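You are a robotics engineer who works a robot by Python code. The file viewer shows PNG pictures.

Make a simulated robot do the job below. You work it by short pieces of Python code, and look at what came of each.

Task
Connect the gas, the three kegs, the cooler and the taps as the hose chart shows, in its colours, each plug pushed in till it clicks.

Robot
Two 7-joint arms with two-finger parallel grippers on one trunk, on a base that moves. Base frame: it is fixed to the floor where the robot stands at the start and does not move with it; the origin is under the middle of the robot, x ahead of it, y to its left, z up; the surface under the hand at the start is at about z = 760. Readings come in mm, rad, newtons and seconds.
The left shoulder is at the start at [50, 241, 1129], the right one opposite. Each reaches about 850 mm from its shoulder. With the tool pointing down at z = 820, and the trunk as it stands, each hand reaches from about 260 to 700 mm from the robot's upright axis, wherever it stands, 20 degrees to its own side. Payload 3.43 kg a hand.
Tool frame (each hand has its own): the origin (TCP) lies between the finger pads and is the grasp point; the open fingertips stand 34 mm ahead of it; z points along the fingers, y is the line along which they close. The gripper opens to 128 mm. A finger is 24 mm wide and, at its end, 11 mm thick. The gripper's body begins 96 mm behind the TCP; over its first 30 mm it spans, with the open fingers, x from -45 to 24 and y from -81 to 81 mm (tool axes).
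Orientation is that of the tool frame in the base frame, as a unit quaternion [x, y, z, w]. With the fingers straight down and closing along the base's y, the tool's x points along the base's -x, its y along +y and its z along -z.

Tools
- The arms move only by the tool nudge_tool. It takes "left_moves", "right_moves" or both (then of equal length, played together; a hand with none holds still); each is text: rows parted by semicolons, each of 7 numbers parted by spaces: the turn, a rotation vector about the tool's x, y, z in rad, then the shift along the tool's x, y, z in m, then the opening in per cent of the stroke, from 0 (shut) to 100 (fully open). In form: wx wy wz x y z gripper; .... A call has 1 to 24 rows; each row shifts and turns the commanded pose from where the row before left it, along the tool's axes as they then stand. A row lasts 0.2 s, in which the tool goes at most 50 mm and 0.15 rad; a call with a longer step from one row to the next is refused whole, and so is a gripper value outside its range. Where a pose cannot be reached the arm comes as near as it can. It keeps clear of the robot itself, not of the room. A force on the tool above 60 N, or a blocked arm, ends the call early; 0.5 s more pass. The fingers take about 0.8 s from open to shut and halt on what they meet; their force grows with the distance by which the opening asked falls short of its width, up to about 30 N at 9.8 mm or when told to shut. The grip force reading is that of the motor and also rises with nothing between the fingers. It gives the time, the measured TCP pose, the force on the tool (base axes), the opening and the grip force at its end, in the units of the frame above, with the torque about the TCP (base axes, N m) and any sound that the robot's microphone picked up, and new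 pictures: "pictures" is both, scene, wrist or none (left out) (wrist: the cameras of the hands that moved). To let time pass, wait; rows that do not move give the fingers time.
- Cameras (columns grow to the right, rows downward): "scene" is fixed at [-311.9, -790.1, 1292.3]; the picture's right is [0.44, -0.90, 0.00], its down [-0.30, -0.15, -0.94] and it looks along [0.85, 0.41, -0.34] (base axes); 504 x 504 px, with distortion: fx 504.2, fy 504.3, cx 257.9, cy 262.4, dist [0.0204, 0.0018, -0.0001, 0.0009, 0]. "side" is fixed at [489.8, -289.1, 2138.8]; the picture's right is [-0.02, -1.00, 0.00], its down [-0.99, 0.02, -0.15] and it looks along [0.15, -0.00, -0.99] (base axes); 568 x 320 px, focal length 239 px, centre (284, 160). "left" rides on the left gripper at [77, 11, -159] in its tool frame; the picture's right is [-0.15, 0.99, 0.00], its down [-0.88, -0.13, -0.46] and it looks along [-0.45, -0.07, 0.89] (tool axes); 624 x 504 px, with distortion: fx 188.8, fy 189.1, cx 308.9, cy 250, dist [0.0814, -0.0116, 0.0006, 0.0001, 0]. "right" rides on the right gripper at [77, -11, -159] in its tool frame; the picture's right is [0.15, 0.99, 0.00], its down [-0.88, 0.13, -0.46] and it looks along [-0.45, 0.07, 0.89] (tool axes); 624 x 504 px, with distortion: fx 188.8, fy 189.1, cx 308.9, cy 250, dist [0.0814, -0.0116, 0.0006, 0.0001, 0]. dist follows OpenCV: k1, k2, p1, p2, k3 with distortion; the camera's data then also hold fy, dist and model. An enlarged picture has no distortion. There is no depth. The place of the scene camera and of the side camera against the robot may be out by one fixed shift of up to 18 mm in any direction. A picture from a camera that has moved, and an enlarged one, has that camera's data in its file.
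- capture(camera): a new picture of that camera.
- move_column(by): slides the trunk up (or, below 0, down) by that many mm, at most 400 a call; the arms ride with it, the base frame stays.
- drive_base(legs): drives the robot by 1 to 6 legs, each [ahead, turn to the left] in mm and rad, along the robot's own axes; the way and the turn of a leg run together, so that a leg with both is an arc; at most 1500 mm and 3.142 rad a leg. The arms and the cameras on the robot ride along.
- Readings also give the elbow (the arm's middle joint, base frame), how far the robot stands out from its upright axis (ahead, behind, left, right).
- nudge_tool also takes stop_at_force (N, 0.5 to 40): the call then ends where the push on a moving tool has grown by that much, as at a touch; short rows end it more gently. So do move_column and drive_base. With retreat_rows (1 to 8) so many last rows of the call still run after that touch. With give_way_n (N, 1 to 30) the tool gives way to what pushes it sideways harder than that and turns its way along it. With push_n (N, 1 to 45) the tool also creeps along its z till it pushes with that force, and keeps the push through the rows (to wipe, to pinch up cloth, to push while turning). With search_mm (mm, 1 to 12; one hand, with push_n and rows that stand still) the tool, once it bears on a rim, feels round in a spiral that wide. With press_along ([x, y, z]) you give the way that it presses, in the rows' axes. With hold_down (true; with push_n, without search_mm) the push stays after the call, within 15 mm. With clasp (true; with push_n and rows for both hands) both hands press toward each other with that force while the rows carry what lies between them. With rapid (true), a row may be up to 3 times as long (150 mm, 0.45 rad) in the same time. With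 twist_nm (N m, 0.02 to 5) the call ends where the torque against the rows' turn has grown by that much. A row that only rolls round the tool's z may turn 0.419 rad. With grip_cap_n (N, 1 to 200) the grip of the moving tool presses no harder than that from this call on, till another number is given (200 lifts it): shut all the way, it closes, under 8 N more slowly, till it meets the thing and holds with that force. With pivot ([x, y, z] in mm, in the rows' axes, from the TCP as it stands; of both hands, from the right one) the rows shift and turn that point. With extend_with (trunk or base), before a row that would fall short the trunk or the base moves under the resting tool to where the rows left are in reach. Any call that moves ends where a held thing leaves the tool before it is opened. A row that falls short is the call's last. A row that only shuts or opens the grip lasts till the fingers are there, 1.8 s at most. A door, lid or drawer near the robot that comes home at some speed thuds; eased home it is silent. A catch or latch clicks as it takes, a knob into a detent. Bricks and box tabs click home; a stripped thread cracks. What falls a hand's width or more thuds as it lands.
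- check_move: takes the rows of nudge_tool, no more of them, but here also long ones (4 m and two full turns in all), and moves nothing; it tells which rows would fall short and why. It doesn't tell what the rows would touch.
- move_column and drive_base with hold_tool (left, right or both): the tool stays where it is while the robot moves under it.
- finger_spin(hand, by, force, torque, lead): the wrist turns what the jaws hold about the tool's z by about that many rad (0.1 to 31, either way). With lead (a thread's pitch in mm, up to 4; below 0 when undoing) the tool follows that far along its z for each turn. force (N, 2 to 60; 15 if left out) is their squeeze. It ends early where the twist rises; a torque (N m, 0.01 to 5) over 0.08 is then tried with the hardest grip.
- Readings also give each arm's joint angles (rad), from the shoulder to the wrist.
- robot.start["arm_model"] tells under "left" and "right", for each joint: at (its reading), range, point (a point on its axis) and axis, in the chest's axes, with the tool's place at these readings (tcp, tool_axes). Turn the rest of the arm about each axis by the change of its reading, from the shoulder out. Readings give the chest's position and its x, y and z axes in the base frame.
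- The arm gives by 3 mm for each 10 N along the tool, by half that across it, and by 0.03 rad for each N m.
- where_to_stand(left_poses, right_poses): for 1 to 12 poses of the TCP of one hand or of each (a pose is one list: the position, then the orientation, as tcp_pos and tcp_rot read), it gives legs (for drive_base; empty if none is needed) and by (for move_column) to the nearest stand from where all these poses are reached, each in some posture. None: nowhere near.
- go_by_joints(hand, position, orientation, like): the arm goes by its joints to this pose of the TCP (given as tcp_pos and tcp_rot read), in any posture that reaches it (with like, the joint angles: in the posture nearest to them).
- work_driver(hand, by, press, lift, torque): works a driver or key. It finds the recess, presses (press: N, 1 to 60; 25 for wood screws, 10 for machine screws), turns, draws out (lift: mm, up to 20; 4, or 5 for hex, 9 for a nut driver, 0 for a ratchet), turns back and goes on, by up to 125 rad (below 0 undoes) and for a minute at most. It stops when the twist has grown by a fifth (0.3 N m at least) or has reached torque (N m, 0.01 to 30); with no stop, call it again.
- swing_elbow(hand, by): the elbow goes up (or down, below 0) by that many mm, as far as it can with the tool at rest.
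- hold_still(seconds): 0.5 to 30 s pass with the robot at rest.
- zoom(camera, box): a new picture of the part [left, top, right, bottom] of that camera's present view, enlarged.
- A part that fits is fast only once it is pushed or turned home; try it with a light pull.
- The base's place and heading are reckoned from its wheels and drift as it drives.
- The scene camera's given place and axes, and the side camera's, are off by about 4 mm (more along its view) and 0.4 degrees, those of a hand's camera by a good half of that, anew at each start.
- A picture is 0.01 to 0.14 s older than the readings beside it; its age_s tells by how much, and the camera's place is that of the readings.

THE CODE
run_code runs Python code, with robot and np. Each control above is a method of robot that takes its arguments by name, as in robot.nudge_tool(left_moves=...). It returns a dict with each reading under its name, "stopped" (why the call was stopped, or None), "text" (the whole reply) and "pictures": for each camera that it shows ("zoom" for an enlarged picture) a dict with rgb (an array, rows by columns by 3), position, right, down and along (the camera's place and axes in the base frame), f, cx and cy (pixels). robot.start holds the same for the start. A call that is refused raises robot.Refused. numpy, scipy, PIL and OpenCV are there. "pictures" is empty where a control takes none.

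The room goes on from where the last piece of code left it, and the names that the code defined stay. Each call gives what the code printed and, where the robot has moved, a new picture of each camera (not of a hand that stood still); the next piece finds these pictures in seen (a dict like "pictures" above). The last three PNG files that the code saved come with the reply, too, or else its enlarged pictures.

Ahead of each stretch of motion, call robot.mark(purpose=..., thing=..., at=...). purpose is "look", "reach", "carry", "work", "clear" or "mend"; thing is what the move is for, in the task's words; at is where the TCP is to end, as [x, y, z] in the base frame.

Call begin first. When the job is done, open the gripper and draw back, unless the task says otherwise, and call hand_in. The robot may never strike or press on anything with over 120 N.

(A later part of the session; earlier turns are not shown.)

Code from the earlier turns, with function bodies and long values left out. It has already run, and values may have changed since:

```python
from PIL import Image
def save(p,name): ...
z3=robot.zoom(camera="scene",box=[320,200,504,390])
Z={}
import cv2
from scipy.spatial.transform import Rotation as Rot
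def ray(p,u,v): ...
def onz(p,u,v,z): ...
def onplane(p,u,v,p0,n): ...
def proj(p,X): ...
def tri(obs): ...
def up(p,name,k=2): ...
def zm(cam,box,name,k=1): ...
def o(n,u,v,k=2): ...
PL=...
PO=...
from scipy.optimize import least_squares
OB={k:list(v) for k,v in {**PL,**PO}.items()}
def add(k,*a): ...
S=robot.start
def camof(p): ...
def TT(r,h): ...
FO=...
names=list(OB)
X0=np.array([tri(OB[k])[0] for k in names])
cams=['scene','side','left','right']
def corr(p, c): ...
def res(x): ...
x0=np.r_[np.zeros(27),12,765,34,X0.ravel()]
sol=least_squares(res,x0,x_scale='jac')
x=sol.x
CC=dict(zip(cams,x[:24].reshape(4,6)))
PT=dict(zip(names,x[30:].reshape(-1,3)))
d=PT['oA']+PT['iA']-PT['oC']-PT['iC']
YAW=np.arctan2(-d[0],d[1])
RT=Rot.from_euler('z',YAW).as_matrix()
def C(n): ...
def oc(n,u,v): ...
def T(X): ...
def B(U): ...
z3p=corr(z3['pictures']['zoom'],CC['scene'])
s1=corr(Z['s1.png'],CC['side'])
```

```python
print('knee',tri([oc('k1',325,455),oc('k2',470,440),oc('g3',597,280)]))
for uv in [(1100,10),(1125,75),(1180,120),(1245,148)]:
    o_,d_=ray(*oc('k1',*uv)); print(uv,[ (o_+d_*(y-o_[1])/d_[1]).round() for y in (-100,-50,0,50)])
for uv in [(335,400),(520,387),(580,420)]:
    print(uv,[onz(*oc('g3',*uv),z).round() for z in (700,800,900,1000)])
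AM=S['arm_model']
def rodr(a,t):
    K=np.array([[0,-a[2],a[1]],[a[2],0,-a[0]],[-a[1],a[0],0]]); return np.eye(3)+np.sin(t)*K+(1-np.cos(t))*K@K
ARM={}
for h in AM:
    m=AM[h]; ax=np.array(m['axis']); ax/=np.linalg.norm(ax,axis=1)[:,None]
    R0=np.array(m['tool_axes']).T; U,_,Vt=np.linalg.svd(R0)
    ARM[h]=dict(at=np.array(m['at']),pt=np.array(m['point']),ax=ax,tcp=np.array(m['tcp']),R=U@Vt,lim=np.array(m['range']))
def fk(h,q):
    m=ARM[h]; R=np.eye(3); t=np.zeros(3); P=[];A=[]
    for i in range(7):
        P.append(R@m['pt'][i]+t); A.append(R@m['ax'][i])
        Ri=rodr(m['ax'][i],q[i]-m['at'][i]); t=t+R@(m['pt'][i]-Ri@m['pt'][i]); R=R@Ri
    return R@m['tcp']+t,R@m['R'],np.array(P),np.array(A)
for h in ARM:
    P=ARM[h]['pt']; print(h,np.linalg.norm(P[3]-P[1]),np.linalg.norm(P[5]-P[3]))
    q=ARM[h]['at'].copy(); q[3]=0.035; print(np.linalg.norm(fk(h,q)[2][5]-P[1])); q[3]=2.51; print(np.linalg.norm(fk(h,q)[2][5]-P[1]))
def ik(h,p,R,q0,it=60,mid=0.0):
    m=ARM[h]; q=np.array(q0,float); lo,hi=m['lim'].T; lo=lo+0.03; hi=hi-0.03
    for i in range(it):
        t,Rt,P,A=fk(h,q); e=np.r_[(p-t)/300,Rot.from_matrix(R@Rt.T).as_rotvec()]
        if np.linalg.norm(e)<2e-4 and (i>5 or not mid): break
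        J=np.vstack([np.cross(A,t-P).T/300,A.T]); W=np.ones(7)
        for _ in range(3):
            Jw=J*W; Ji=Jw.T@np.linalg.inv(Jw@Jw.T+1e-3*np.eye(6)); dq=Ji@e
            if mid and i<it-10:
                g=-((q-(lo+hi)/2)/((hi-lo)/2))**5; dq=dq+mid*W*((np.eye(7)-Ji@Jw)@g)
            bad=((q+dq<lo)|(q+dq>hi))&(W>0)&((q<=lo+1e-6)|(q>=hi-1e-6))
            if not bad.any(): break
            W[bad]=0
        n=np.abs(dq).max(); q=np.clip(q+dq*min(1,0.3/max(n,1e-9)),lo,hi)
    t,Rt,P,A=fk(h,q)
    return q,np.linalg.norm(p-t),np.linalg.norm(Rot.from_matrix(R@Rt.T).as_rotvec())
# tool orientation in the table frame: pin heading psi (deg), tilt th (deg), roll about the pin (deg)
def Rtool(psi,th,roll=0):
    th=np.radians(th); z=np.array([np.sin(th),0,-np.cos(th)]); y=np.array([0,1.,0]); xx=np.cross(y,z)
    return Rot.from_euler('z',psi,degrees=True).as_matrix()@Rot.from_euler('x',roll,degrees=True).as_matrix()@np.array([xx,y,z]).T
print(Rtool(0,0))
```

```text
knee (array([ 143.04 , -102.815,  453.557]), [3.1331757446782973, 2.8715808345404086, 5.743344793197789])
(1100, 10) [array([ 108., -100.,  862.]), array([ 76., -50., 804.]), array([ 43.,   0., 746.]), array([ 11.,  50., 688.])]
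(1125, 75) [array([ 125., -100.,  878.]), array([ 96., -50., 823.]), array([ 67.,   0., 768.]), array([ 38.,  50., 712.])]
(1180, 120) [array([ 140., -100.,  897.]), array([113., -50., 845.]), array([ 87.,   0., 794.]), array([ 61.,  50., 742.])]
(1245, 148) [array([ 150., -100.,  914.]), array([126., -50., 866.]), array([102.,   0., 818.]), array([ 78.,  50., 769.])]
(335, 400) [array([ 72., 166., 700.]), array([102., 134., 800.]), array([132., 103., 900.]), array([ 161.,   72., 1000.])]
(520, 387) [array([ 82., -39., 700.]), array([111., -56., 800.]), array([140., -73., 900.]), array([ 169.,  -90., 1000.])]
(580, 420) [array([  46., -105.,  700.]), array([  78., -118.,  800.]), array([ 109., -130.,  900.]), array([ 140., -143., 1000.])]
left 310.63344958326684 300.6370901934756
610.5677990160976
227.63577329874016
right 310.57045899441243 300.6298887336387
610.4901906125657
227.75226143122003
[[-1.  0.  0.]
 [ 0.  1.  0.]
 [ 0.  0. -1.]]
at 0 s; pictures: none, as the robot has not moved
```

```python
PORT={k:T(PT[k]) for k in ['aleG','aleB','stG','stB','oA','oB','oC','iA','iB','iC','tS','tL','tA','gH']}
PORT.update(gM=np.array([840.8,349.1,858.4]),gL=np.array([840.8,403.6,858.4]),laG=np.array([862.7,197.2,958.7]),laB=np.array([862.6,143.1,958.7]))
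PLUG={k:T(PT[k]) for k in PT if k[0] in 'YRB'}
def gpose(c,psi,th,roll=0,back=2.0,low=6.5):
    R=Rtool(psi,th,roll); a=np.array([np.cos(np.radians(psi)),np.sin(np.radians(psi)),0])
    d=(low-11.5*np.sin(np.radians(th)))/np.cos(np.radians(th))
    return np.array(c,float)-back*a-(34-d)*R[:,2],R
def ipose(port,th,off=0): return gpose(np.array(PORT[port])-[14+off,0,0],0,th)
def tochest(p,R,st):
    Rh=Rot.from_euler('z',st[2],degrees=True).as_matrix()
    return Rh.T@(p-np.array([st[0],st[1],1129+st[3]])),Rh.T@R
def track(h,q,poses,st):
    out=[]; p0,R0,_,_=fk(h,q)
    for nm,(p,R) in poses:
        p1,R1=tochest(p,R,st); rv=Rot.from_matrix(R0.T@R1).as_rotvec()
        for s in np.linspace(0,1,9)[1:]:
            q,ep,er=ik(h,p0+(p1-p0)*s,R0@Rot.from_rotvec(rv*s).as_matrix(),q,it=25,mid=0.1)
        P=fk(h,q)[2]; print(h,nm,q.round(2),round(ep,1),round(er,2),'elbow',P[3].round(),'reach',round(np.linalg.norm(P[5]-P[1])))
        p0,R0=p1,R1
    return q
st=(245,-50,0,0)
Lp=[('Y1L',gpose(PLUG['Y1L'],93,0)),('laB',ipose('laB',0)),('Y2L',gpose(PLUG['Y2L'],90,25)),('aleB',ipose('aleB',25)),('Y3L',gpose([720,400,768],90,25)),('stB',ipose('stB',25)),('R1L',gpose(PLUG['R1L'],90,25)),('gL',ipose('gL',25)),('R2L',gpose(PLUG['R2L'],90,25)),('gM',ipose('gM',25)),('R3L',gpose(PLUG['R3L'],90,25)),('gH',ipose('gH',25)),('R3R',gpose(PLUG['R3R'],-90,25)),('laG',ipose('laG',25))]
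Rp=[('Y1R',gpose([790,-150,768],-90,25)),('iC',ipose('iC',25)),('Y2R',gpose(PLUG['Y2R'],-84,18)),('iA',ipose('iA',18)),('Y3R',gpose(PLUG['Y3R'],-90,25)),('iB',ipose('iB',25)),('R1R',gpose(PLUG['R1R'],-90,25)),('aleG',ipose('aleG',25)),('R2R',gpose(PLUG['R2R'],-90,25)),('stG',ipose('stG',25)),('R3R',gpose(PLUG['R3R'],-90,25)),('laG',ipose('laG',25)),
('B1R',gpose(PLUG['B1R'],-90,25)),('tL',ipose('tL',25)),('B1L',gpose([540,-180,768],110,25)),('oC',ipose('oC',25)),('B2R',gpose(PLUG['B2R'],-90,25)),('tS',ipose('tS',25)),('B2L',gpose([510,-130,768],110,25)),('oB',ipose('oB',25)),('B3R',gpose(PLUG['B3R'],-90,25)),('tA',ipose('tA',25)),('B3L',gpose([520,-230,768],120,25)),('oA',ipose('oA',25))]
track('left',ARM['left']['at'],Lp,st); track('right',ARM['right']['at'],Rp,st);
```

```text
left Y1L [ 1.47  0.85 -1.8   0.71 -1.38  1.32 -1.67] 0.0 0.0 elbow [267. 462. -27.] reach 585
left laB [ 1.78  0.38 -1.66  0.94 -1.4   1.67 -2.57] 0.0 0.0 elbow [340. 337.  59.] reach 561
left Y2L [ 1.57  0.57 -1.95  1.56 -1.8   1.56 -0.53] 0.0 0.0 elbow [322. 392.  -7.] reach 461
left aleB [ 1.85  0.22 -1.73  1.39 -1.69  1.35 -1.94] 0.0 0.0 elbow [346. 289.  81.] reach 494
left Y3L [ 1.55  0.98 -1.92  1.61 -1.94  1.49 -0.85] 0.0 0.0 elbow [239. 487. -11.] reach 451
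left stB [ 1.74 -0.37 -1.57  0.75 -1.81  1.45 -2.  ] 1.0 0.0 elbow [328. 110.  48.] reach 582
left R1L [ 1.53  1.27 -1.9   1.66 -2.02  1.4  -1.06] 0.0 0.0 elbow [158. 532. -11.] reach 441
left gL [ 1.51  1.22 -1.58  1.53 -1.73  1.09 -2.79] 0.0 0.0 elbow [175. 525.  -7.] reach 468
left R2L [ 1.37  0.86 -1.77  2.13 -1.98  1.77 -0.26] 0.0 0.0 elbow [262. 464. -46.] reach 332
left gM [ 1.59  1.16 -1.68  1.64 -1.79  1.09 -2.6 ] 0.0 0.0 elbow [192. 518.   0.] reach 446
left R3L [ 1.23  1.5  -1.62  2.03 -2.14  1.48 -0.93] 0.0 0.0 elbow [ 88. 549. -15.] reach 356
left gH [ 1.44  1.08 -1.49  1.71 -1.91  1.2  -2.46] 0.0 0.0 elbow [212. 505. -20.] reach 430
left R3R [ 1.45  0.02 -1.85  1.78 -1.87  0.9  -2.87] 0.0 0.0 elbow [358. 229. -42.] reach 416
left laG [ 1.83  0.81 -1.71  1.64 -1.71  1.32 -2.29] 0.0 0.0 elbow [270. 453.  56.] reach 444
right Y1R [-1.12  2.54  0.89  1.89  1.6  -1.12  2.73] 154.1 0.36 elbow [ 293. -405.  103.] reach 390
right iC [-0.92  2.2   0.48  1.74  1.56 -0.65  0.74] 0.0 0.0 elbow [ 212. -486.  102.] reach 423
right Y2R [-1.12  2.54  0.24  1.3   2.03 -0.82  1.81] 7.2 0.01 elbow [ 290. -414.   94.] reach 509
right iA [-1.06  2.48  0.69  1.71  1.66 -0.8   0.94] 0.0 0.0 elbow [ 277. -422.  111.] reach 430
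right Y3R [-1.12  2.54  0.8   1.98  1.57 -1.2   2.81] 77.5 0.19 elbow [ 293. -406.  102.] reach 368
right iB [-0.96  2.32  0.55  1.81  1.46 -0.67  0.98] 0.0 0.0 elbow [ 239. -461.  111.] reach 408
right R1R [-1.12  2.54  0.86  2.09  1.58 -1.21  2.92] 96.4 0.24 elbow [ 293. -405.  103.] reach 342
right aleG [-1.12  2.54  1.27  1.91  1.46 -0.96  1.32] 150.2 0.32 elbow [ 292. -402.  110.] reach 386
right R2R [-1.03  2.29  0.44  2.14  1.3  -1.2   2.8 ] 0.0 0.0 elbow [ 239. -470.   92.] reach 327
right stG [-1.12  2.54  1.23  1.78  1.5  -1.16  1.19] 35.4 0.08 elbow [ 292. -402.  109.] reach 415
right R3R [-1.12  2.54  0.82  2.23  1.62 -1.23  2.97] 73.1 0.2 elbow [ 293. -406.  102.] reach 305
right laG [-1.12  2.54  1.3   1.93  1.52 -0.78  1.31] 267.6 0.55 elbow [ 292. -402.  111.] reach 380
right B1R [-0.21  1.93 -0.49  2.18  1.06 -1.09  2.42] 0.0 0.0 elbow [  88. -535.   93.] reach 317
right tL [-0.99  2.07  0.5   1.29  2.03 -0.7  -0.03] 0.0 0.0 elbow [ 191. -509.   71.] reach 511
right B1L [-1.1   2.39  0.54  2.22  1.93 -0.5  -0.98] 0.0 0.0 elbow [ 267. -445.   90.] reach 308
right oC [-0.68  2.27  0.36  1.75  1.8  -0.7   0.59] 0.0 0.0 elbow [ 194. -473.  148.] reach 421
right B2R [-0.    1.9  -0.73  2.38  0.93 -1.18  2.55] 0.0 0.0 elbow [  65. -539.   87.] reach 264
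right tS [ 0.74  1.04 -0.5   1.46  1.07 -1.38  0.16] 0.0 0.0 elbow [ 174. -503. -111.] reach 480
right B2L [ 0.6   0.83 -0.98  2.3   1.26 -1.47 -0.69] 0.0 0.0 elbow [ 185. -458. -176.] reach 285
right oB [ 1.07  0.98 -0.86  1.82  1.09 -1.57  0.66] 0.0 0.0 elbow [ 219. -490.  -78.] reach 405
right B3R [ 0.87  1.13 -1.53  2.48  0.91 -1.92  2.97] 35.5 0.08 elbow [ 165. -514.  -95.] reach 235
right tA [ 1.23  1.2  -1.21  1.07  1.52 -1.11 -0.18] 0.0 0.0 elbow [ 173. -524.  -36.] reach 546
right B3L [ 0.92  1.19 -1.28  2.21  1.59 -1.27 -1.17] 0.0 0.0 elbow [ 159. -522.  -76.] reach 309
right oA [ 1.31  0.91 -1.17  1.85  1.13 -1.51  0.87] 0.0 0.0 elbow [ 249. -475.  -46.] reach 398
at 0 s; pictures: none, as the robot has not moved
```

```python
st=(245,-60,0,0)
track('right',np.array([1.5,0.5,-1.6,1.2,1.5,-1.5,2.0]),Rp,st);
def bq(R): return Rot.from_matrix(RT@R).as_quat()
def plist(L): return [list(map(float,np.r_[B(p),bq(R)])) for nm,(p,R) in L]
w=robot.where_to_stand(left_poses=plist(Lp[:12]),right_poses=plist(Rp[:10]+[Rp[13],Rp[21]]))
print(w['text'])
```

```text
right Y1R [ 1.41 -0.08 -1.75  0.83  1.31 -1.7   2.51] 0.0 0.0 elbow [ 353. -196.  -51.] reach 574
right iC [ 1.52  1.17 -1.67  1.76  1.25 -1.08  0.68] 0.0 0.0 elbow [ 190. -518.   -9.] reach 420
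right Y2R [ 1.31  0.95 -1.5   1.27  1.16 -1.46  1.84] 0.0 0.0 elbow [ 241. -481.  -50.] reach 515
right iA [ 1.41  0.85 -1.49  1.71  1.22 -1.35  0.88] 0.0 0.0 elbow [ 266. -462.  -33.] reach 430
right Y3R [ 1.35  0.41 -1.65  1.6   1.21 -1.82  2.78] 0.0 0.0 elbow [ 335. -346.  -66.] reach 454
right iB [ 1.5   1.06 -1.65  1.82  1.17 -1.14  0.86] 0.0 0.0 elbow [ 219. -501.  -13.] reach 406
right R1R [ 1.34  0.29 -1.66  1.64  1.25 -1.86  2.94] 0.0 0.0 elbow [ 344. -310.  -71.] reach 446
right aleG [ 1.76 -0.14 -1.62  1.01  1.37 -1.43  1.17] 0.0 0.0 elbow [ 349. -178.   57.] reach 553
right R2R [ 1.47  1.14 -1.89  2.15  1.1  -1.64  2.66] 0.0 0.0 elbow [ 196. -514.  -21.] reach 326
right stG [ 1.78  0.44 -1.62  1.59  1.36 -1.43  1.17] 0.0 0.0 elbow [ 333. -355.   59.] reach 456
right R3R [ 1.1   0.5  -1.49  2.01  1.12 -1.98  2.97] 32.1 0.11 elbow [ 301. -373. -127.] reach 362
right laG [ 1.76 -0.37 -1.61  0.74  1.34 -1.31  1.29] 86.5 0.2 elbow [ 326. -110.   53.] reach 583
right B1R [ 1.48  1.7  -1.94  2.2   0.93 -1.45  2.22] 0.0 0.0 elbow [  28. -551.   -5.] reach 311
right tL [ 1.37  1.24 -1.44  1.33  1.48 -1.05  0.09] 0.0 0.0 elbow [ 167. -528.  -22.] reach 505
right B1L [ 1.08  1.03 -1.46  2.22  1.5  -1.16 -0.81] 0.0 0.0 elbow [ 206. -497.  -81.] reach 308
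right oC [ 1.32  1.15 -1.2   1.77  1.26 -1.37  0.6 ] 0.0 0.0 elbow [ 190. -517.  -28.] reach 418
right B2R [ 0.87  1.75 -1.46  2.4   0.88 -1.41  2.42] 0.0 0.0 elbow [  24. -550.   25.] reach 259
right tS [ 1.12  1.19 -1.12  1.49  1.29 -1.17  0.28] 0.0 0.0 elbow [ 172. -523.  -49.] reach 476
right B2L [ 0.92  0.88 -1.34  2.29  1.33 -1.26 -0.6 ] 0.0 0.0 elbow [ 223. -468. -124.] reach 287
right oB [ 1.26  1.02 -1.11  1.83  1.16 -1.47  0.74] 0.0 0.0 elbow [ 221. -496.  -46.] reach 403
right B3R [ 0.78  1.09 -1.43  2.48  0.89 -1.98  2.97] 35.3 0.08 elbow [ 165. -507. -112.] reach 235
right tA [ 1.2   1.21 -1.18  1.11  1.5  -1.12 -0.14] 0.0 0.0 elbow [ 171. -525.  -38.] reach 539
right B3L [ 0.91  1.16 -1.27  2.22  1.57 -1.28 -1.13] 0.0 0.0 elbow [ 166. -517.  -83.] reach 308
right oA [ 1.31  0.89 -1.17  1.86  1.12 -1.53  0.89] 0.0 0.0 elbow [ 254. -470.  -47.] reach 398
legs: None
by: None
at 0 s; pictures: scene, side
```

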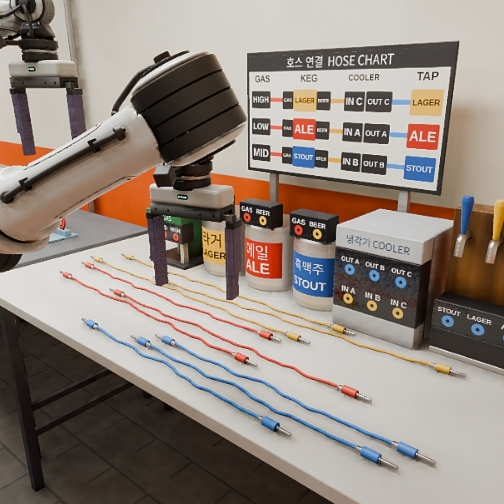

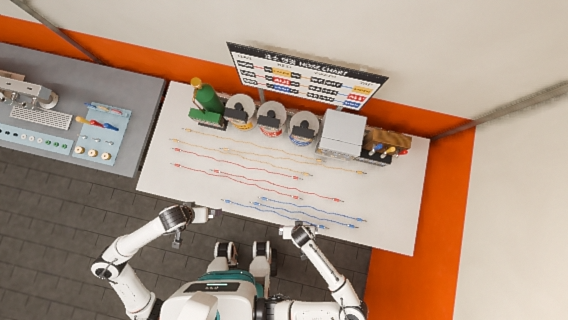

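```python
def stand_of(w):
    if w.get('legs') is None: return None
    x_,y_,h_=S['robot x, y, heading']
    for a,t in w['legs']:
        if abs(t)<1e-6: x_+=a*np.cos(h_); y_+=a*np.sin(h_)
        else: x_+=a/t*(np.sin(h_+t)-np.sin(h_)); y_+=-a/t*(np.cos(h_+t)-np.cos(h_)); h_+=t
    return T([x_,y_,0])[:2].round(),round(np.degrees(h_-YAW),1),w['by'],w['legs']
import time
for nm,l,r in [('Y1L',Lp[:1],None),('Y1',Lp[:2],Rp[:2]),('Y12',Lp[:4],Rp[:4]),('Y',Lp[:6],Rp[:6]),('R',Lp[6:],Rp[6:10]),('B',None,Rp[12:])]:
    kw={}
    if l: kw['left_poses']=plist(l)
    if r: kw['right_poses']=plist(r)
    t0=time.time(); w=robot.where_to_stand(**kw); print(nm,stand_of(w),round(time.time()-t0,1))
```

```text
Y1L (array([255., 222.]), np.float64(-0.9), -100.0, [[0.0, 0.464], [335.4, 0.0], [0.0, -0.726]]) 0.4
Y1 (array([237., -15.]), np.float64(-0.9), 0.0, [[0.0, -0.321], [237.2, 0.0], [0.0, 0.059]]) 0.2
Y12 (array([237., -15.]), np.float64(-0.9), 0.0, [[0.0, -0.321], [237.2, 0.0], [0.0, 0.059]]) 0.2
Y None 0.2
R (array([219.,  58.]), np.float64(-0.9), 0.0, [[225.0, 0.0], [0.0, -0.262]]) 0.2
B (array([ 146., -270.]), np.float64(14.1), 0.0, [[0.0, -1.326], [309.2, 0.0], [0.0, 1.326]]) 0.3
at 0 s; pictures: scene, side
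```

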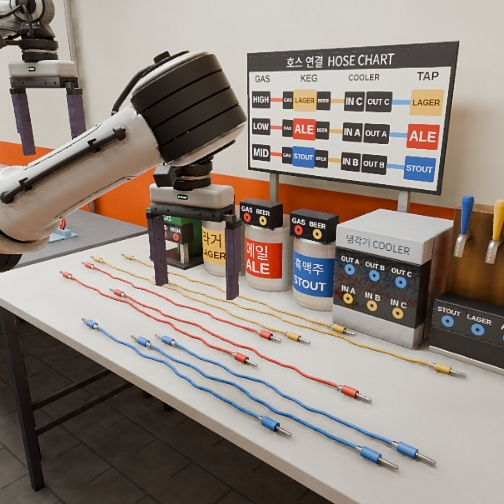

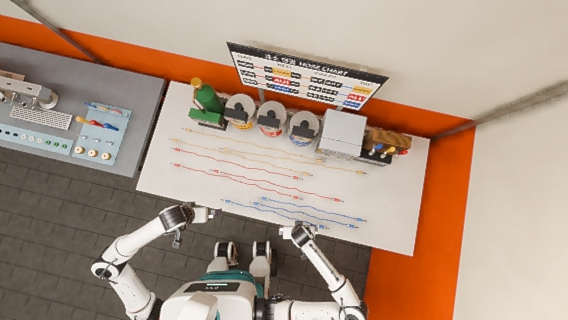

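```python
from scipy.interpolate import PchipInterpolator
GR=RT.copy(); Gt=np.zeros(3)      # table frame -> frame of the readings
last=dict(S); GAP={'left':128.,'right':128.}; LOG=[]
R0=np.diag([-1.,1,-1])
def pose(h,r=None):
    p,R=TT(r or last,h); return GR.T@(p-Gt),GR.T@R
def eul(R):
    a=Rot.from_matrix(R@R0.T).as_euler('ZXY',degrees=True); return np.array([a[0],-a[2],a[1]])
def toB(p): return [round(float(v),1) for v in GR@np.array(p,float)+Gt]
def show(r,hs=('left','right')):
    for h in hs:
        p,R=pose(h,r); print(h,'tcp',p.round(1),'eul',eul(R).round(1),'F',(GR.T@np.array(r[h+'_ft_force'])).round(1),'Tq',(GR.T@np.array(r[h+'_ft_torque'])).round(2),'gap',r[h+'_finger_gap'],r[h+'_grasp_force'],'q',np.array(r[h+'_joint angles']).round(2))
    extra={k:v for k,v in r.items() if k not in S}
    print(' t',r['time_s'],'stopped',r['stopped'],extra,'chest z',r['chest position'][2])
def keep(r,hs=('left','right'),quiet=False):
    global last
    last=r; LOG.append({k:v for k,v in r.items() if k!='pictures'})
    if not quiet: show(r,hs)
    return r
# ---- clearance model
def boxpts(x,y,z,n=(3,3,3)): return np.array(np.meshgrid(np.linspace(*x,n[0]),np.linspace(*y,n[1]),np.linspace(*z,n[2]))).reshape(3,-1).T
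def ring(r,z): a=np.linspace(0,2*np.pi,16,endpoint=False); return np.c_[r*np.cos(a),r*np.sin(a),np.full(16,z)]
def handpts(h,gap):
    g=gap/2; s=1 if h=='left' else -1; P={}
    P['finger']=np.vstack([boxpts((-12,12),(k*g,k*(g+11)),(-6,34),(2,2,4)) for k in (1,-1)]+[boxpts((-13,13),(k*g,k*(g+17)),(-96,-6),(2,2,7)) for k in (1,-1)])
    w=max(70,g+17)
    P['body']=np.vstack([boxpts((-24,24),(-w,w),(-146,-96),(3,11,4)),boxpts((-45,-24),(-22,22),(-146,-96),(2,3,3))])
    P['cam']=boxpts((60,105),(s*11-20,s*11+20),(-195,-148))
    P['wrist']=np.vstack([ring(36,-160),ring(40,-185),ring(52,-210),ring(58,-236),ring(50,-270)])
    return P
BOX={'table':([394,-921,730],[1069,675,760]),'cooler':([821.5,-468,760],[1020,-270,997]),'tapbox':([841,-672,760],[891,-495,878]),'tower':([890,-672,760],[960,-495,1060]),
'faucets':([836,-655,972],[890,-512,1200]),'manifold':([837,262,838],[885,436,937]),'gasfoot':([841,264,760],[1000,437,768]),'pipe':([852,340,936],[960,360,1200]),
'laBlk':([862.6,117,938],[910,223,997]),'aleBlk':([862,-53,938],[910,54,997]),'stBlk':([847.7,-230,938],[896,-123,997]),'chart':([1020,-500,760],[1069,330,1500])}
CYL={'lager':(941,170,77,938),'ale':(941,1,77,938),'stout':(927,-176,77,938),'gas':(950,350,55,1150)}
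def clear(h,p,R,gap,skip=()):
    out=[]
    for part,P in handpts(h,gap).items():
        W=P@R.T+p
        for nm,(lo,hi) in BOX.items():
            q=np.maximum(np.array(lo)-W,W-np.array(hi)); d=(np.linalg.norm(np.maximum(q,0),axis=1)+np.minimum(q.max(1),0)).min()
            out.append((d,part,nm))
        for nm,(cu,cw,r,top) in CYL.items():
            q=np.c_[np.hypot(W[:,0]-cu,W[:,1]-cw)-r,W[:,2]-top]; out.append(((np.linalg.norm(np.maximum(q,0),axis=1)+np.minimum(q.max(1),0)).min(),part,nm))
    return sorted(x for x in out if (x[1],x[2]) not in skip)
# ---- paths: waypoints are (tcp, R) in the table frame
def dense(h,wps,N=400):
    p0,Rr=pose(h); W=[np.r_[p0,eul(Rr)]]
    for p,R in wps:
        e=eul(R); e[0]+=360*np.round((W[-1][3]-e[0])/360); W.append(np.r_[p,e])
    W=np.array(W); D=np.diff(W,axis=0); s=np.r_[0,np.cumsum(np.maximum(np.linalg.norm(D[:,:3],axis=1)/45,np.linalg.norm(D[:,3:],axis=1)/8)**0.8+1e-6)]
    return PchipInterpolator(s/s[-1],W)(np.linspace(0,1,N))
def plan(paths,v=42,w=7.5,nmin=1):
    Ds={h:dense(h,wp) for h,wp in paths.items()}
    c=np.max([np.maximum(np.linalg.norm(np.diff(D[:,:3],axis=0),axis=1)/v,np.linalg.norm(np.diff(D[:,3:],axis=0),axis=1)/w) for D in Ds.values()],axis=0)
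    s=np.r_[0,np.cumsum(c+1e-9)]; n=max(nmin,int(np.ceil(s[-1]+1.4)))
    st=np.ones(n)
    if n>=4: st[0]=st[-1]=0.45; st[1]=st[-2]=0.85
    t=np.cumsum(st)/st.sum()*s[-1]
    return {h:[(x[:3],Rtool(*x[3:])) for x in np.array([np.interp(t,s,D[:,i]) for i in range(6)]).T] for h,D in Ds.items()}
def rows(h,seq,gaps,start=None):
    p,R=start or pose(h); out=[]
    for (p1,R1),g in zip(seq,gaps):
        out.append(' '.join('%.5f'%x for x in np.r_[Rot.from_matrix(R.T@R1).as_rotvec(),R.T@(p1-p)/1000])+' %.2f'%(g/1.28)); p,R=p1,R1
    return out
def go(paths,gap=None,dry=False,v=42,w=7.5,gapat=(0,1),nmin=1,tail=0,check=True,**kw):
    P=plan(paths,v,w,nmin); gap=gap or {}; RW={}
    for h,seq in P.items():
        seq=seq+[seq[-1]]*tail; n=len(seq); g1=gap.get(h,GAP[h])
        f=np.clip(((np.arange(n)+1)/n-gapat[0])/max(gapat[1]-gapat[0],1e-6),0,1); gs=GAP[h]+(g1-GAP[h])*f
        RW[h]=rows(h,seq,gs)
        cl=min((clear(h,p,R,max(g,16),skip=[('finger','table')])[0]+(i,) for i,((p,R),g) in enumerate(zip(seq,gs))))
        print(h,n,'rows; least clearance',round(cl[0],1),cl[1:],'lowest fingertip',round(min(clear(h,p,R,16)[0][0] if False else (handpts(h,16)['finger']@R.T+p)[:,2].min() for p,R in seq),1))
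    n=len(next(iter(RW.values())))
    if dry or check:
        r=robot.check_move(**{h+'_moves':'; '.join(x[:24]) for h,x in RW.items()}); 
        print('check:',r['text'])
        if dry: return r
    for i in range(0,n,24):
        r=robot.nudge_tool(**{h+'_moves':'; '.join(x[i:i+24]) for h,x in RW.items()},**kw); keep(r,list(P),quiet=i+24<n and not r['stopped'])
        if r['stopped']: break
    GAP.update(gap); return r
# drive
def arcs(x):
    x_,y_,h_=last['robot x, y, heading']
    for a,t in [(x[0],x[1]),(x[0],x[2])]:
        x_+=a/t*(np.sin(h_+t)-np.sin(h_)); y_+=-a/t*(np.cos(h_+t)-np.cos(h_)); h_+=t
    return np.r_[T([x_,y_,0])[:2]-[250,-55],(h_-YAW)*100]
a=least_squares(arcs,[130,-0.8,0.55]).x; print(a)
robot.mark(purpose='reach',thing='yellow hose, left plug',at=toB(gpose(PLUG['Y1L'],93,0)[0]))
r=keep(robot.drive_base(legs=[[float(a[0]),float(a[1])],[float(a[0]),float(a[2])]])); print(r['text'])
```

```text
[130.989  -0.824   0.578]
left tcp [ 682.7   -5.5 1187.2] eul [1.1 0.1 0. ] F [-0.6 -0.4 -0.3] Tq [-0.01 -0.01  0.02] gap 128.0 0.2 q [ 2.22  0.19 -1.57  1.19 -1.    1.9  -2.05]
right tcp [ 600.2 -390.6 1000.5] eul [ 1.1 -0.   0.1] F [-0.7  0.1 -0.1] Tq [-0.01 -0.01 -0.01] gap 128.1 0.1 q [-0.23  2.04  0.38  2.12  2.03 -1.43  0.66]
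 t 4.5 stopped None {} chest z 1128.9
time_s: 4.5
left_tcp_pos: [660.4, -173.1, 1187.2]
left_tcp_rot: [0.114, 0.994, 0.0, 0.001]
left_ft_force: [-0.7, -0.2, -0.3]
left_ft_torque: [-0.01, -0.01, 0.02]
left_finger_gap: 128.0
left_grasp_force: 0.2
left_joint angles: [2.22, 0.19, -1.573, 1.187, -1.004, 1.904, -2.047]
left_elbow: [576.6, 95.0, 1314.1]
right_tcp_pos: [485.8, -526.1, 1000.5]
right_tcp_rot: [0.114, 0.994, 0.001, 0.0]
right_ft_force: [-0.6, 0.3, -0.1]
right_ft_torque: [-0.01, -0.01, -0.01]
right_finger_gap: 128.1
right_grasp_force: 0.1
right_joint angles: [-0.227, 2.044, 0.375, 2.119, 2.026, -1.431, 0.658]
right_elbow: [205.5, -635.7, 1269.7]
trunk travel left (down, up): [-300.0, 101.0]
robot x, y, heading: [224.0, -108.6, -0.232]
stands out: [485.0, 280.0, 342.0, 587.0]
chest position: [223.3, -111.5, 1128.9]
chest axes: [[0.9738, -0.2272, -0.0002], [0.2272, 0.9738, -0.0002], [0.0002, 0.0002, 1.0]]
at 4 s; pictures: scene, right, left, side
```

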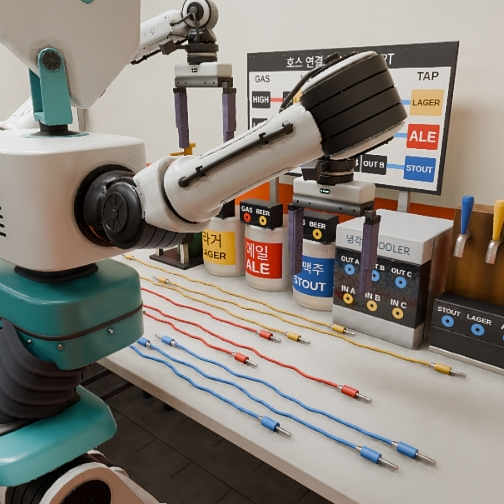

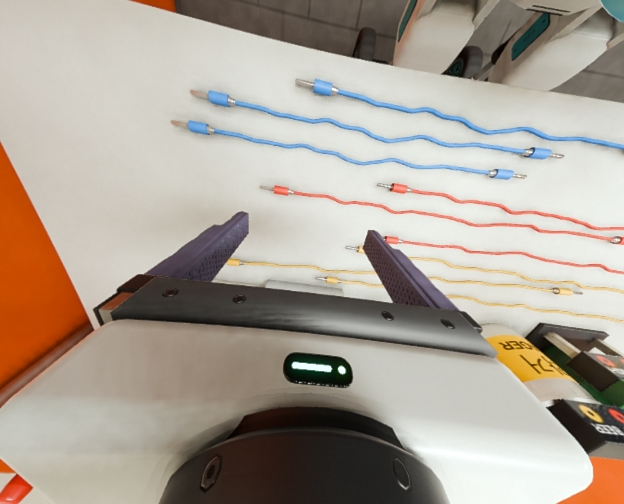

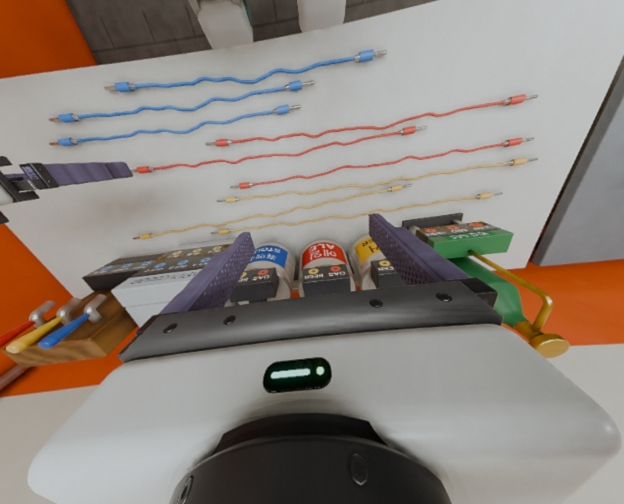

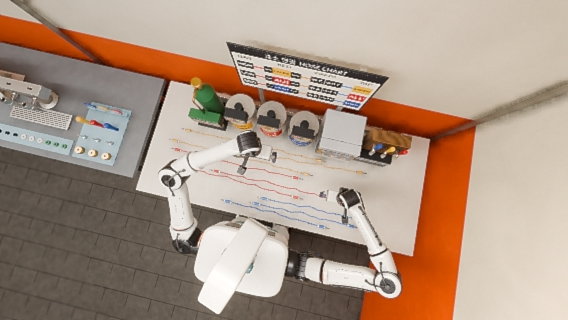

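```python
def totable(p,cam):
    q=corr(p,CC[cam]); Rm,t=(RT,np.zeros(3)) if cam in('scene','side') else (GR,Gt)
    q['position']=Rm.T@(q['position']-t)
    for k in('right','down','along'): q[k]=Rm.T@q[k]
    q['cam']=cam; return q
SZ={'scene':(504,504),'side':(568,320),'left':(624,504),'right':(624,504)}
def cap(cam): return totable(robot.capture(camera=cam)['pictures'][cam],cam)
def look(cam,X,k=6,base=None):
    base=base or cap(cam); u,v=proj(base,X); W,H=SZ[cam]; w,h=W/k,H/k
    l=int(np.clip(round(u-w/2),0,W-w)); t=int(np.clip(round(v-h/2),0,H-h))
    return totable(robot.zoom(camera=cam,box=[l,t,int(l+w),int(t+h)])['pictures']['zoom'],cam)
def cmask(rgb,c):
    hsv=cv2.cvtColor(np.ascontiguousarray(rgb).astype(np.uint8),cv2.COLOR_RGB2HSV).astype(int); H,Sa,V=hsv[...,0],hsv[...,1],hsv[...,2]
    if c=='R': m=((H<9)|(H>172))&(Sa>95)&(V>50)
    if c=='Y': m=(H>=14)&(H<=30)&(Sa>75)&(V>70)
    if c=='B': m=(H>=95)&(H<=115)&(Sa>65)&(V>60)
    return m.astype(np.uint8)
def cylpts(c,a,r,l0,l1,n=24):
    a=np.array(a,float); e1=np.cross(a,[0,0,1.]); e1/=np.linalg.norm(e1); e2=np.cross(a,e1); t=np.linspace(0,2*np.pi,n,endpoint=False)
    ri=r*(np.outer(np.cos(t),e1)+np.outer(np.sin(t),e2)); return np.vstack([c+a*l0+ri,c+a*l1+ri])
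def hullc(P):
    hl=cv2.convexHull(np.array(P,np.float32)); M=cv2.moments(hl); return np.array([M['m10']/M['m00'],M['m01']/M['m00']]),M['m00'],hl
def dirv(psi): return np.array([np.cos(np.radians(psi)),np.sin(np.radians(psi)),0])
def barrel(p,X,psi,col):
    pc,pa,_=hullc([proj(p,x) for x in cylpts(X,dirv(psi),8.2,-14,14)])
    s=p['f']/((X-p['position'])@p['along']); m=cmask(p['rgb'],col); k=max(3,int(9*s))|1
    m=cv2.morphologyEx(m,cv2.MORPH_OPEN,cv2.getStructuringElement(cv2.MORPH_ELLIPSE,(k,k)))
    n,lab,st_,ce=cv2.connectedComponentsWithStats(m)
    if n<2: return None
    i=1+np.argmin(np.linalg.norm(ce[1:]-pc,axis=1)); c,a,_=hullc(np.argwhere(lab==i)[:,::-1]+0.5)
    return proj(p,X)+c-pc,a/pa
ob=[]
for cam,ks in [('right',['B1R','B2R','B3R','R2R','R3R','B1L','B2L']),('left',['B1R','B2R','B3R','R3R','R1R','Y3R','B1L','B2L','B3L','R2L','R3L','R1L','Y3L','Y1L','Y2L'])]:
    b=cap(cam)
    for k in ks:
        p=look(cam,PLUG[k],6,b); uv,ar=barrel(p,PLUG[k],90,k[0]); X=onz(p,*uv,767.5); print(cam,k,(X-PLUG[k]).round(1),round(ar,2)); ob.append((cam,k,p,uv))
def reg(ob,pts):
    def f(x):
        Rz=Rot.from_euler('z',x[3]).as_matrix(); c=np.array([250,-55,0])
        return np.concatenate([(proj(p,Rz@(pts[k]-c)+c+x[:3])-uv)/p['f']*1000 for cam,k,p,uv in ob])
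    s=least_squares(f,np.zeros(4),x_scale=[1,1,1,0.001]); print(s.x[:3],np.degrees(s.x[3]),'rms mrad',np.sqrt(np.mean(s.fun**2))); return s.x
xr=reg(ob,PLUG); reg([x for x in ob if x[0]=='left'],PLUG); reg([x for x in ob if x[0]=='right'],PLUG)
up(p,'t.png',1)
```

```text
right B1R [5.8 3.4 0. ] 0.75
right B2R [5.5 3.2 0. ] 0.78
right B3R [4.2 4.4 0. ] 0.88
right R2R [4.8 1.4 0. ] 0.61
Traceback (most recent call last):
  File "code19", line 37, in <module>
    p=look(cam,PLUG[k],6,b); uv,ar=barrel(p,PLUG[k],90,k[0]); X=onz(p,*uv,767.5); print(cam,k,(X-PLUG[k]).round(1),round(ar,2)); ob.append((cam,k,p,uv))
                             ^^^^^
TypeError: cannot unpack non-iterable NoneType object
at 4 s; pictures: 046_zoom.png, 047_zoom.png, 048_zoom.png
```

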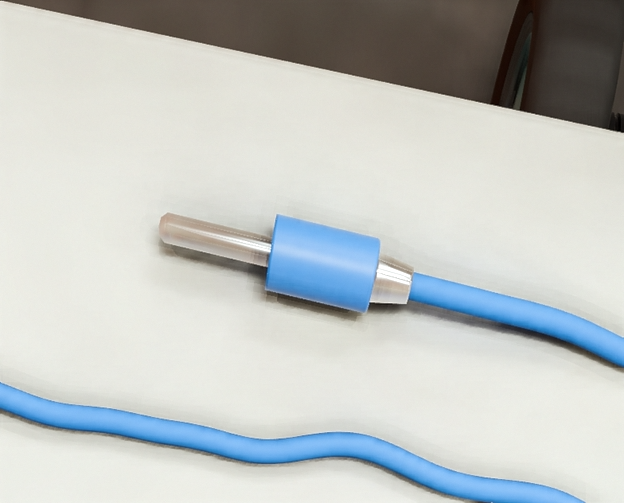

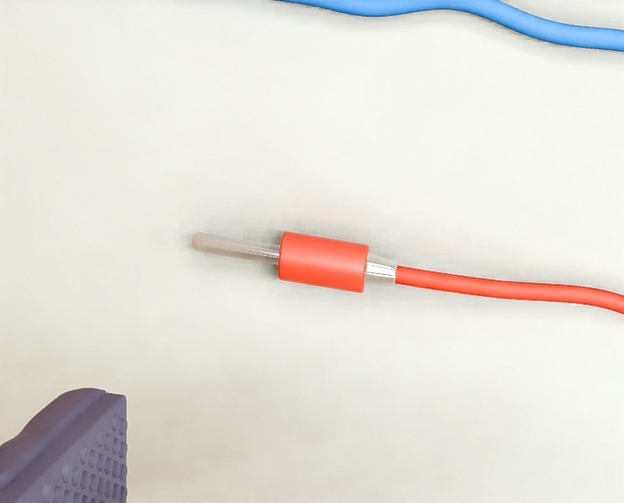

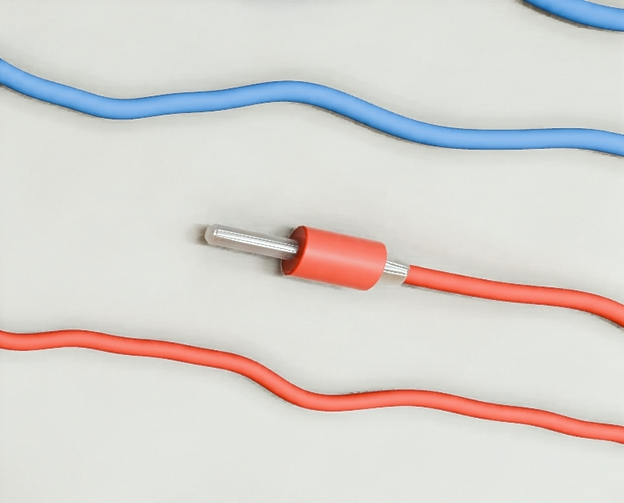

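```python
def cmask(rgb,c):
    a=cv2.GaussianBlur(np.asarray(rgb).astype(np.float32),(0,0),0.8); R_,G_,B_=a[...,0],a[...,1],a[...,2]; mx=a.max(2)+1
    if c=='R': m=((R_-G_)/mx>0.22)&((G_-B_)<0.6*(R_-G_))&(R_>50)
    if c=='Y': m=((R_-B_)/mx>0.25)&((G_-B_)>0.5*(R_-B_))&(R_>80)
    if c=='B': m=((B_-R_)/mx>0.17)&(G_>R_+8)&(B_>60)
    return m.astype(np.uint8)
ob=[]
for cam,ks in [('right',['B1R','B2R','B3R','R2R','R3R','B1L','B2L']),('left',['B1R','B2R','B3R','R3R','R1R','Y3R','B1L','B2L','B3L','R2L','R3L','R1L','Y3L','Y1L','Y2L'])]:
    b=cap(cam)
    for k in ks:
        p=look(cam,PLUG[k],6,b); z_=barrel(p,PLUG[k],90,k[0])
        if z_ is None: print(k,'none'); continue
        uv,ar=z_; X=onz(p,*uv,767.5); print(cam,k,(X-PLUG[k]).round(1),round(ar,2))
        if 0.8<ar<1.25: ob.append((cam,k,p,uv))
def reg(ob,pts):
    def f(x):
        Rz=Rot.from_euler('z',x[3]).as_matrix(); c=np.array([250,-55,0])
        return np.concatenate([(proj(p,Rz@(pts[k]-c)+c+x[:3])-uv)/p['f']*1000 for cam,k,p,uv in ob])
    s=least_squares(f,np.zeros(4),x_scale=[1,1,1,0.001]); print(s.x[:3],np.degrees(s.x[3]),'rms mrad',np.sqrt(np.mean(s.fun**2))); return s.x
xr=reg(ob,PLUG); reg([x for x in ob if x[0]=='left'],PLUG); reg([x for x in ob if x[0]=='right'],PLUG)
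up(p,'t.png',1)
```

```text
right B1R [5.8 3.4 0. ] 0.78
right B2R [5.5 3.3 0. ] 0.81
right B3R [4.2 4.4 0. ] 0.91
right R2R [4.8 5.6 0. ] 0.9
right R3R [2.4 6.4 0. ] 0.85
right B1L [0.1 9.5 0. ] 0.69
right B2L [-0.2  9.  -0. ] 0.69
left B1R [7.1 1.9 0. ] 0.68
left B2R [6.8 1.7 0. ] 0.69
left B3R [5.4 2.5 0. ] 0.76
left R3R [3.9 4.6 0. ] 0.87
left R1R [4.  5.8 0. ] 0.87
left Y3R [4.2 5.1 0.1] 0.77
left B1L [1.8 5.1 0. ] 0.91
left B2L [ 1.5  4.3 -0. ] 0.94
left B3L [0.  4.9 0.1] 0.87
left R2L [-1.5  6.8  0. ] 0.83
left R3L [-3.2  6.4  0. ] 0.79
left R1L [-3.1  6.8  0. ] 0.75
Y3L none
left Y1L [ 0.2 -0.2  0. ] 0.11
left Y2L [-1.3  8.9  0. ] 0.79
[1.813 2.895 1.985] 0.4498051102003267 rms mrad 1.2567680722333088
[2.283 2.193 1.906] 0.6118596772954279 rms mrad 0.5671595663706707
[0.803 2.226 2.088] 0.5719266808742424 rms mrad 0.9928576588460866
at 4 s; pictures: t.png
```

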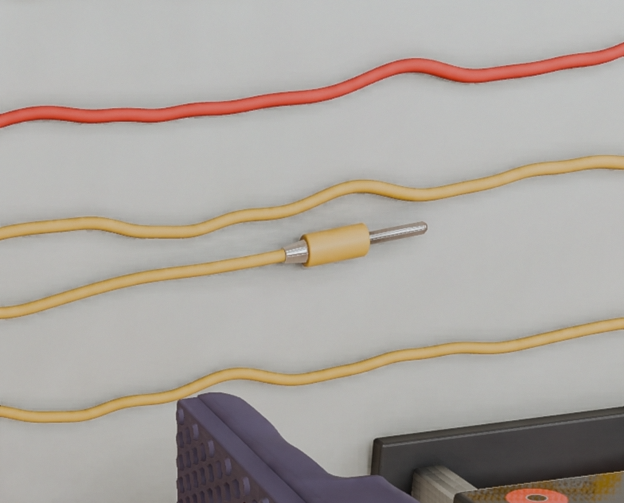

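```python
from scipy.ndimage import map_coordinates
def projN(p,X):
    q=np.asarray(X,float)-p['position']; zc=q@p['along']; return np.c_[p['f']*(q@p['right'])/zc+p['cx'],p['f']*(q@p['down'])/zc+p['cy']]
def chroma(rgb,c):
    a=np.asarray(rgb).astype(np.float32); R_,G_,B_=a[...,0],a[...,1],a[...,2]; mx=a.max(2)+15
    return cv2.GaussianBlur({'R':(R_-G_),'Y':(R_-B_),'B':(B_-R_)}[c]/mx,(0,0),0.7)
BR,BL=8.0,14.0
def outline(p,c,a,r=None,l=None,n=60):
    hl=cv2.convexHull(projN(p,cylpts(c,a,r or BR,-(l or BL),l or BL,48)).astype(np.float32))[:,0].astype(float)
    hl=np.vstack([hl,hl[:1]]); s=np.r_[0,np.cumsum(np.linalg.norm(np.diff(hl,axis=0),axis=1))]; t=np.linspace(0,s[-1],n,endpoint=False)
    f=lambda t:np.c_[np.interp(t%s[-1],s,hl[:,0]),np.interp(t%s[-1],s,hl[:,1])]
    P=f(t); Tn=f(t+1)-f(t-1); N=np.c_[Tn[:,1],-Tn[:,0]]; N/=np.linalg.norm(N,axis=1)[:,None]; N*=np.sign(((P-P.mean(0))*N).sum(1))[:,None]
    return P,N,hl[:-1]
def edges(p,ch,c,a,rng):
    P,N,_=outline(p,c,a); s=p['f']/((c-p['position'])@p['along']); t=np.arange(-rng*s-3,rng*s+3.1,0.5); E=[]
    for P_,N_ in zip(P,N):
        Q=P_+np.outer(t,N_); v=map_coordinates(ch,[Q[:,1]-0.5,Q[:,0]-0.5],order=1,mode='nearest')
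        hi=v[:len(v)//2].max(); lo=v[len(v)//2:].min()
        if hi-lo<0.15: continue
        th=(hi+lo)/2; i=np.where((v[:-1]>=th)&(v[1:]<th))[0]
        if len(i)==0: continue
        i=i[np.argmin(np.abs(t[i]))]; E.append(Q[i]+(Q[i+1]-Q[i])*(v[i]-th)/(v[i]-v[i+1]))
    return np.array(E)
def sdist(p,E,c,a,r=None,l=None):
    V=projN(p,cylpts(c,a,r or BR,-(l or BL),l or BL,48)); an=np.linspace(0,2*np.pi,180,endpoint=False); D=np.c_[np.cos(an),np.sin(an)]
    ax=projN(p,[c-a,c+a]); ax=ax[1]-ax[0]; ax/=np.linalg.norm(ax); D=D@np.array([ax,[-ax[1],ax[0]]])
    hl=cv2.convexHull(V.astype(np.float32),returnPoints=False)[:,0]; A=V[hl]; Bv=np.roll(A,-1,0); N=np.c_[(Bv-A)[:,1],-(Bv-A)[:,0]]; N/=np.linalg.norm(N,axis=1)[:,None]+1e-12; N*=np.sign(((A-A.mean(0))*N).sum(1))[:,None]
    return (E@N.T-(A*N).sum(1)).max(1)
def fitplug(p,c,psi,col,z=None,size=False,rngs=(4,2.5,1.5),seed=True):
    c=np.array(c,float); z=c[2] if z is None else z; ch=chroma(p['rgb'],col)
    if seed:
        b=barrel(p,c,psi,col)
        if b is not None and b[1]>0.45: c=onz(p,*b[0],z)
    x=np.array([c[0],c[1],psi]+([BR,BL] if size else []))
    for rng in rngs:
        E=edges(p,ch,np.array([x[0],x[1],z]),dirv(x[2]),rng)
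        s=least_squares(lambda x:sdist(p,E,np.array([x[0],x[1],z]),dirv(x[2]),*x[3:]),x,loss='cauchy',f_scale=0.7); x=s.x
    return x,E,np.median(np.abs(s.fun))
def draw(p,items,name,k=1):
    im=cv2.resize(np.ascontiguousarray(p['rgb']).astype(np.uint8),None,fx=k,fy=k,interpolation=cv2.INTER_CUBIC)
    for P,col,closed in items:
        P=np.array(P)*k-0.5
        if closed: cv2.polylines(im,[np.round(P*16).astype(np.int32)],True,col,1,cv2.LINE_AA,4)
        else:
            for q in P: cv2.circle(im,tuple(int(v) for v in np.round(q*16)),20,col,-1,cv2.LINE_AA,4)
    Image.fromarray(im).save(name)
ob=[]
for cam,ks in [('right',['B1R','B2R','B3R','R2R','R3R','B1L','B2L']),('left',['B1R','B2R','B3R','R3R','R1R','Y3R','B1L','B2L','B3L','R2L','R3L','R1L','Y3L','Y1L','Y2L'])]:
    b=cap(cam)
    for k in ks:
        p=look(cam,PLUG[k],6,b); x,E,e=fitplug(p,PLUG[k]+[2-0.009*PLUG[k][1],5,0],90,k[0],size=True); print(cam,k,(x[:2]-PLUG[k][:2]).round(1),x[2:].round(1),len(E),round(e,2))
        ob.append((cam,k,p,proj(p,[x[0],x[1],767.5])))
        if k=='B3R' and cam=='right': draw(p,[(outline(p,np.array([x[0],x[1],767.5]),dirv(x[2]),*x[3:])[2],(0,255,0),True),(E,(255,0,0),False)],'t.png',2)
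xr=reg(ob,PLUG); reg([x for x in ob if x[0]=='left'],PLUG); reg([x for x in ob if x[0]=='right'],PLUG)
```

```text
right B1R [5.7 5.5] [91.4  7.7 13.8] 53 0.1
right B2R [5.5 4.8] [90.6  7.7 13.7] 52 0.09
right B3R [4.2 4.4] [88.9  7.8 14. ] 60 0.15
right R2R [4.8 5.7] [90.3  7.7 13.7] 60 0.06
right R3R [2.3 5.2] [88.7  7.7 13.8] 57 0.13
right B1L [0.5 4.9] [91.6  7.6 13.9] 52 0.18
right B2L [0.2 4.1] [90.9  7.7 13.9] 53 0.18
left B1R [7.2 6.6] [91.4  7.6 13.8] 52 0.14
left B2R [7.  6.1] [90.6  7.7 13.8] 52 0.2
left B3R [5.6 5.4] [88.7  7.7 13.7] 51 0.2
left R3R [3.6 5.7] [88.7  7.8 13.6] 55 0.13
left R1R [3.8 5.8] [90.1  7.8 12.5] 60 0.17
left Y3R [4.  5.9] [89.1  8.  12.1] 60 0.23
left B1L [1.9 5.1] [91.5  7.7 13.8] 60 0.13
left B2L [1.6 4.4] [90.8  7.7 14.1] 60 0.15
left B3L [0.1 5. ] [89.   7.8 12.8] 60 0.17
left R2L [-1.6  5.1] [90.5  7.8 13.6] 52 0.16
left R3L [-3.6  2.9] [90.1  7.9 14. ] 52 0.57
left R1L [-3.2  2.7] [90.7  7.7 14. ] 53 0.19
left Y3L [-3.7  4.2] [89.6  7.8 13.7] 51 0.2
left Y1L [-3.7  5.4] [90.4  7.9 13.8] 53 0.17
left Y2L [-1.3  8.2] [93.9  7.9 12.1] 59 0.08
[ 1.405  2.786 -1.291] 0.4797413458637716 rms mrad 1.9174056403578428
[ 1.798  2.271 -1.914] 0.5241975963692826 rms mrad 1.5055986281134315
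[ 0.62   2.47  -0.377] 0.562450213795945 rms mrad 0.43493015907189037
at 4 s; pictures: t.png
```

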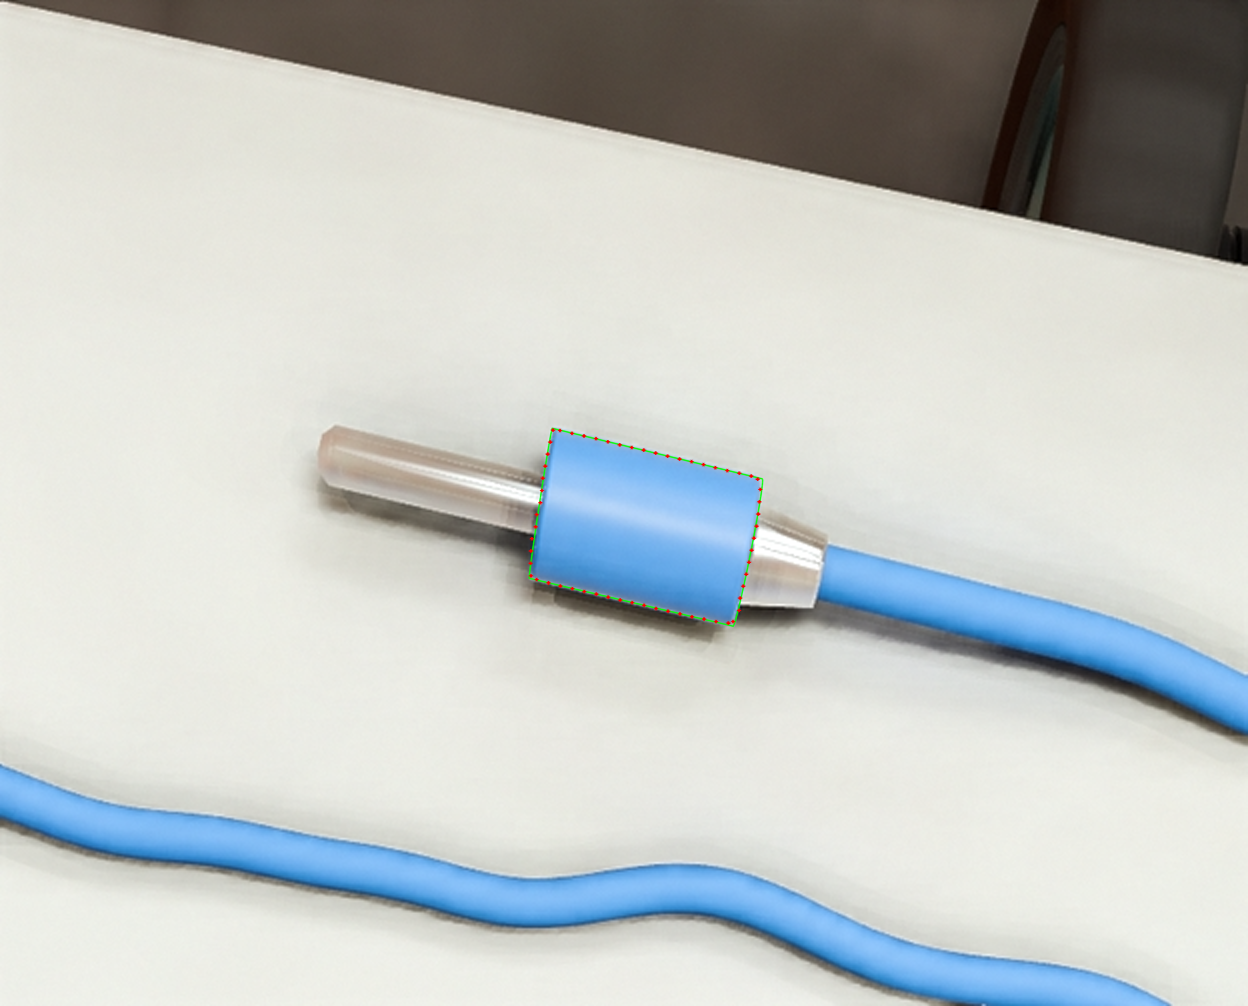

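```python
BR,BL=7.7,13.8
def applyreg(x):
    global GR,Gt
    Rz=Rot.from_euler('z',x[3]).as_matrix(); c=np.array([250,-55,0]); Gt=Gt+GR@(c+x[:3]-Rz@c); GR=GR@Rz
applyreg(np.array([1.2,2.4,-0.4,np.radians(0.55)]))
def gpose(c,psi,th,roll=0,back=2.5,low=5.8,lift=0):
    R=Rtool(psi,th,roll); d=(low-11.5*np.sin(np.radians(th)))/np.cos(np.radians(th))
    return np.array(c,float)-back*dirv(psi)-(34-d)*R[:,2]+[0,0,lift],R
show(last)
pre=gpose(PLUG['Y1L'],90,0,lift=32)
print(clear('left',*gpose(PLUG['Y1L'],90,0),28)[:5])
pathL=[(np.array([735,400,930.]),Rtool(72,0)),pre]
r=go({'left':pathL},gap={'left':30},dry=True)
```

```text
left tcp [ 681.9  -12.  1187.6] eul [0.6 0.1 0. ] F [-0.6 -0.4 -0.3] Tq [-0.01 -0.01  0.02] gap 128.0 0.2 q [ 2.22  0.19 -1.57  1.19 -1.    1.9  -2.05]
right tcp [ 595.7 -396.3 1000.9] eul [ 0.6 -0.   0.1] F [-0.7  0.1 -0.1] Tq [-0.01 -0.01 -0.01] gap 128.1 0.1 q [-0.23  2.04  0.38  2.12  2.03 -1.43  0.66]
 t 4.5 stopped None {} chest z 1128.9
[(np.float64(1.6704049397666267), 'finger', 'table'), (np.float64(16.47185061147411), 'body', 'manifold'), (np.float64(28.389706937784993), 'wrist', 'manifold'), (np.float64(29.1288773999491), 'finger', 'manifold'), (np.float64(32.37900278631928), 'cam', 'manifold')]
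left 17 rows; least clearance 6.3 ('body', 'manifold', 15) lowest fingertip 793.7
check: every row is in reach
at 4 s; pictures: scene, side
```

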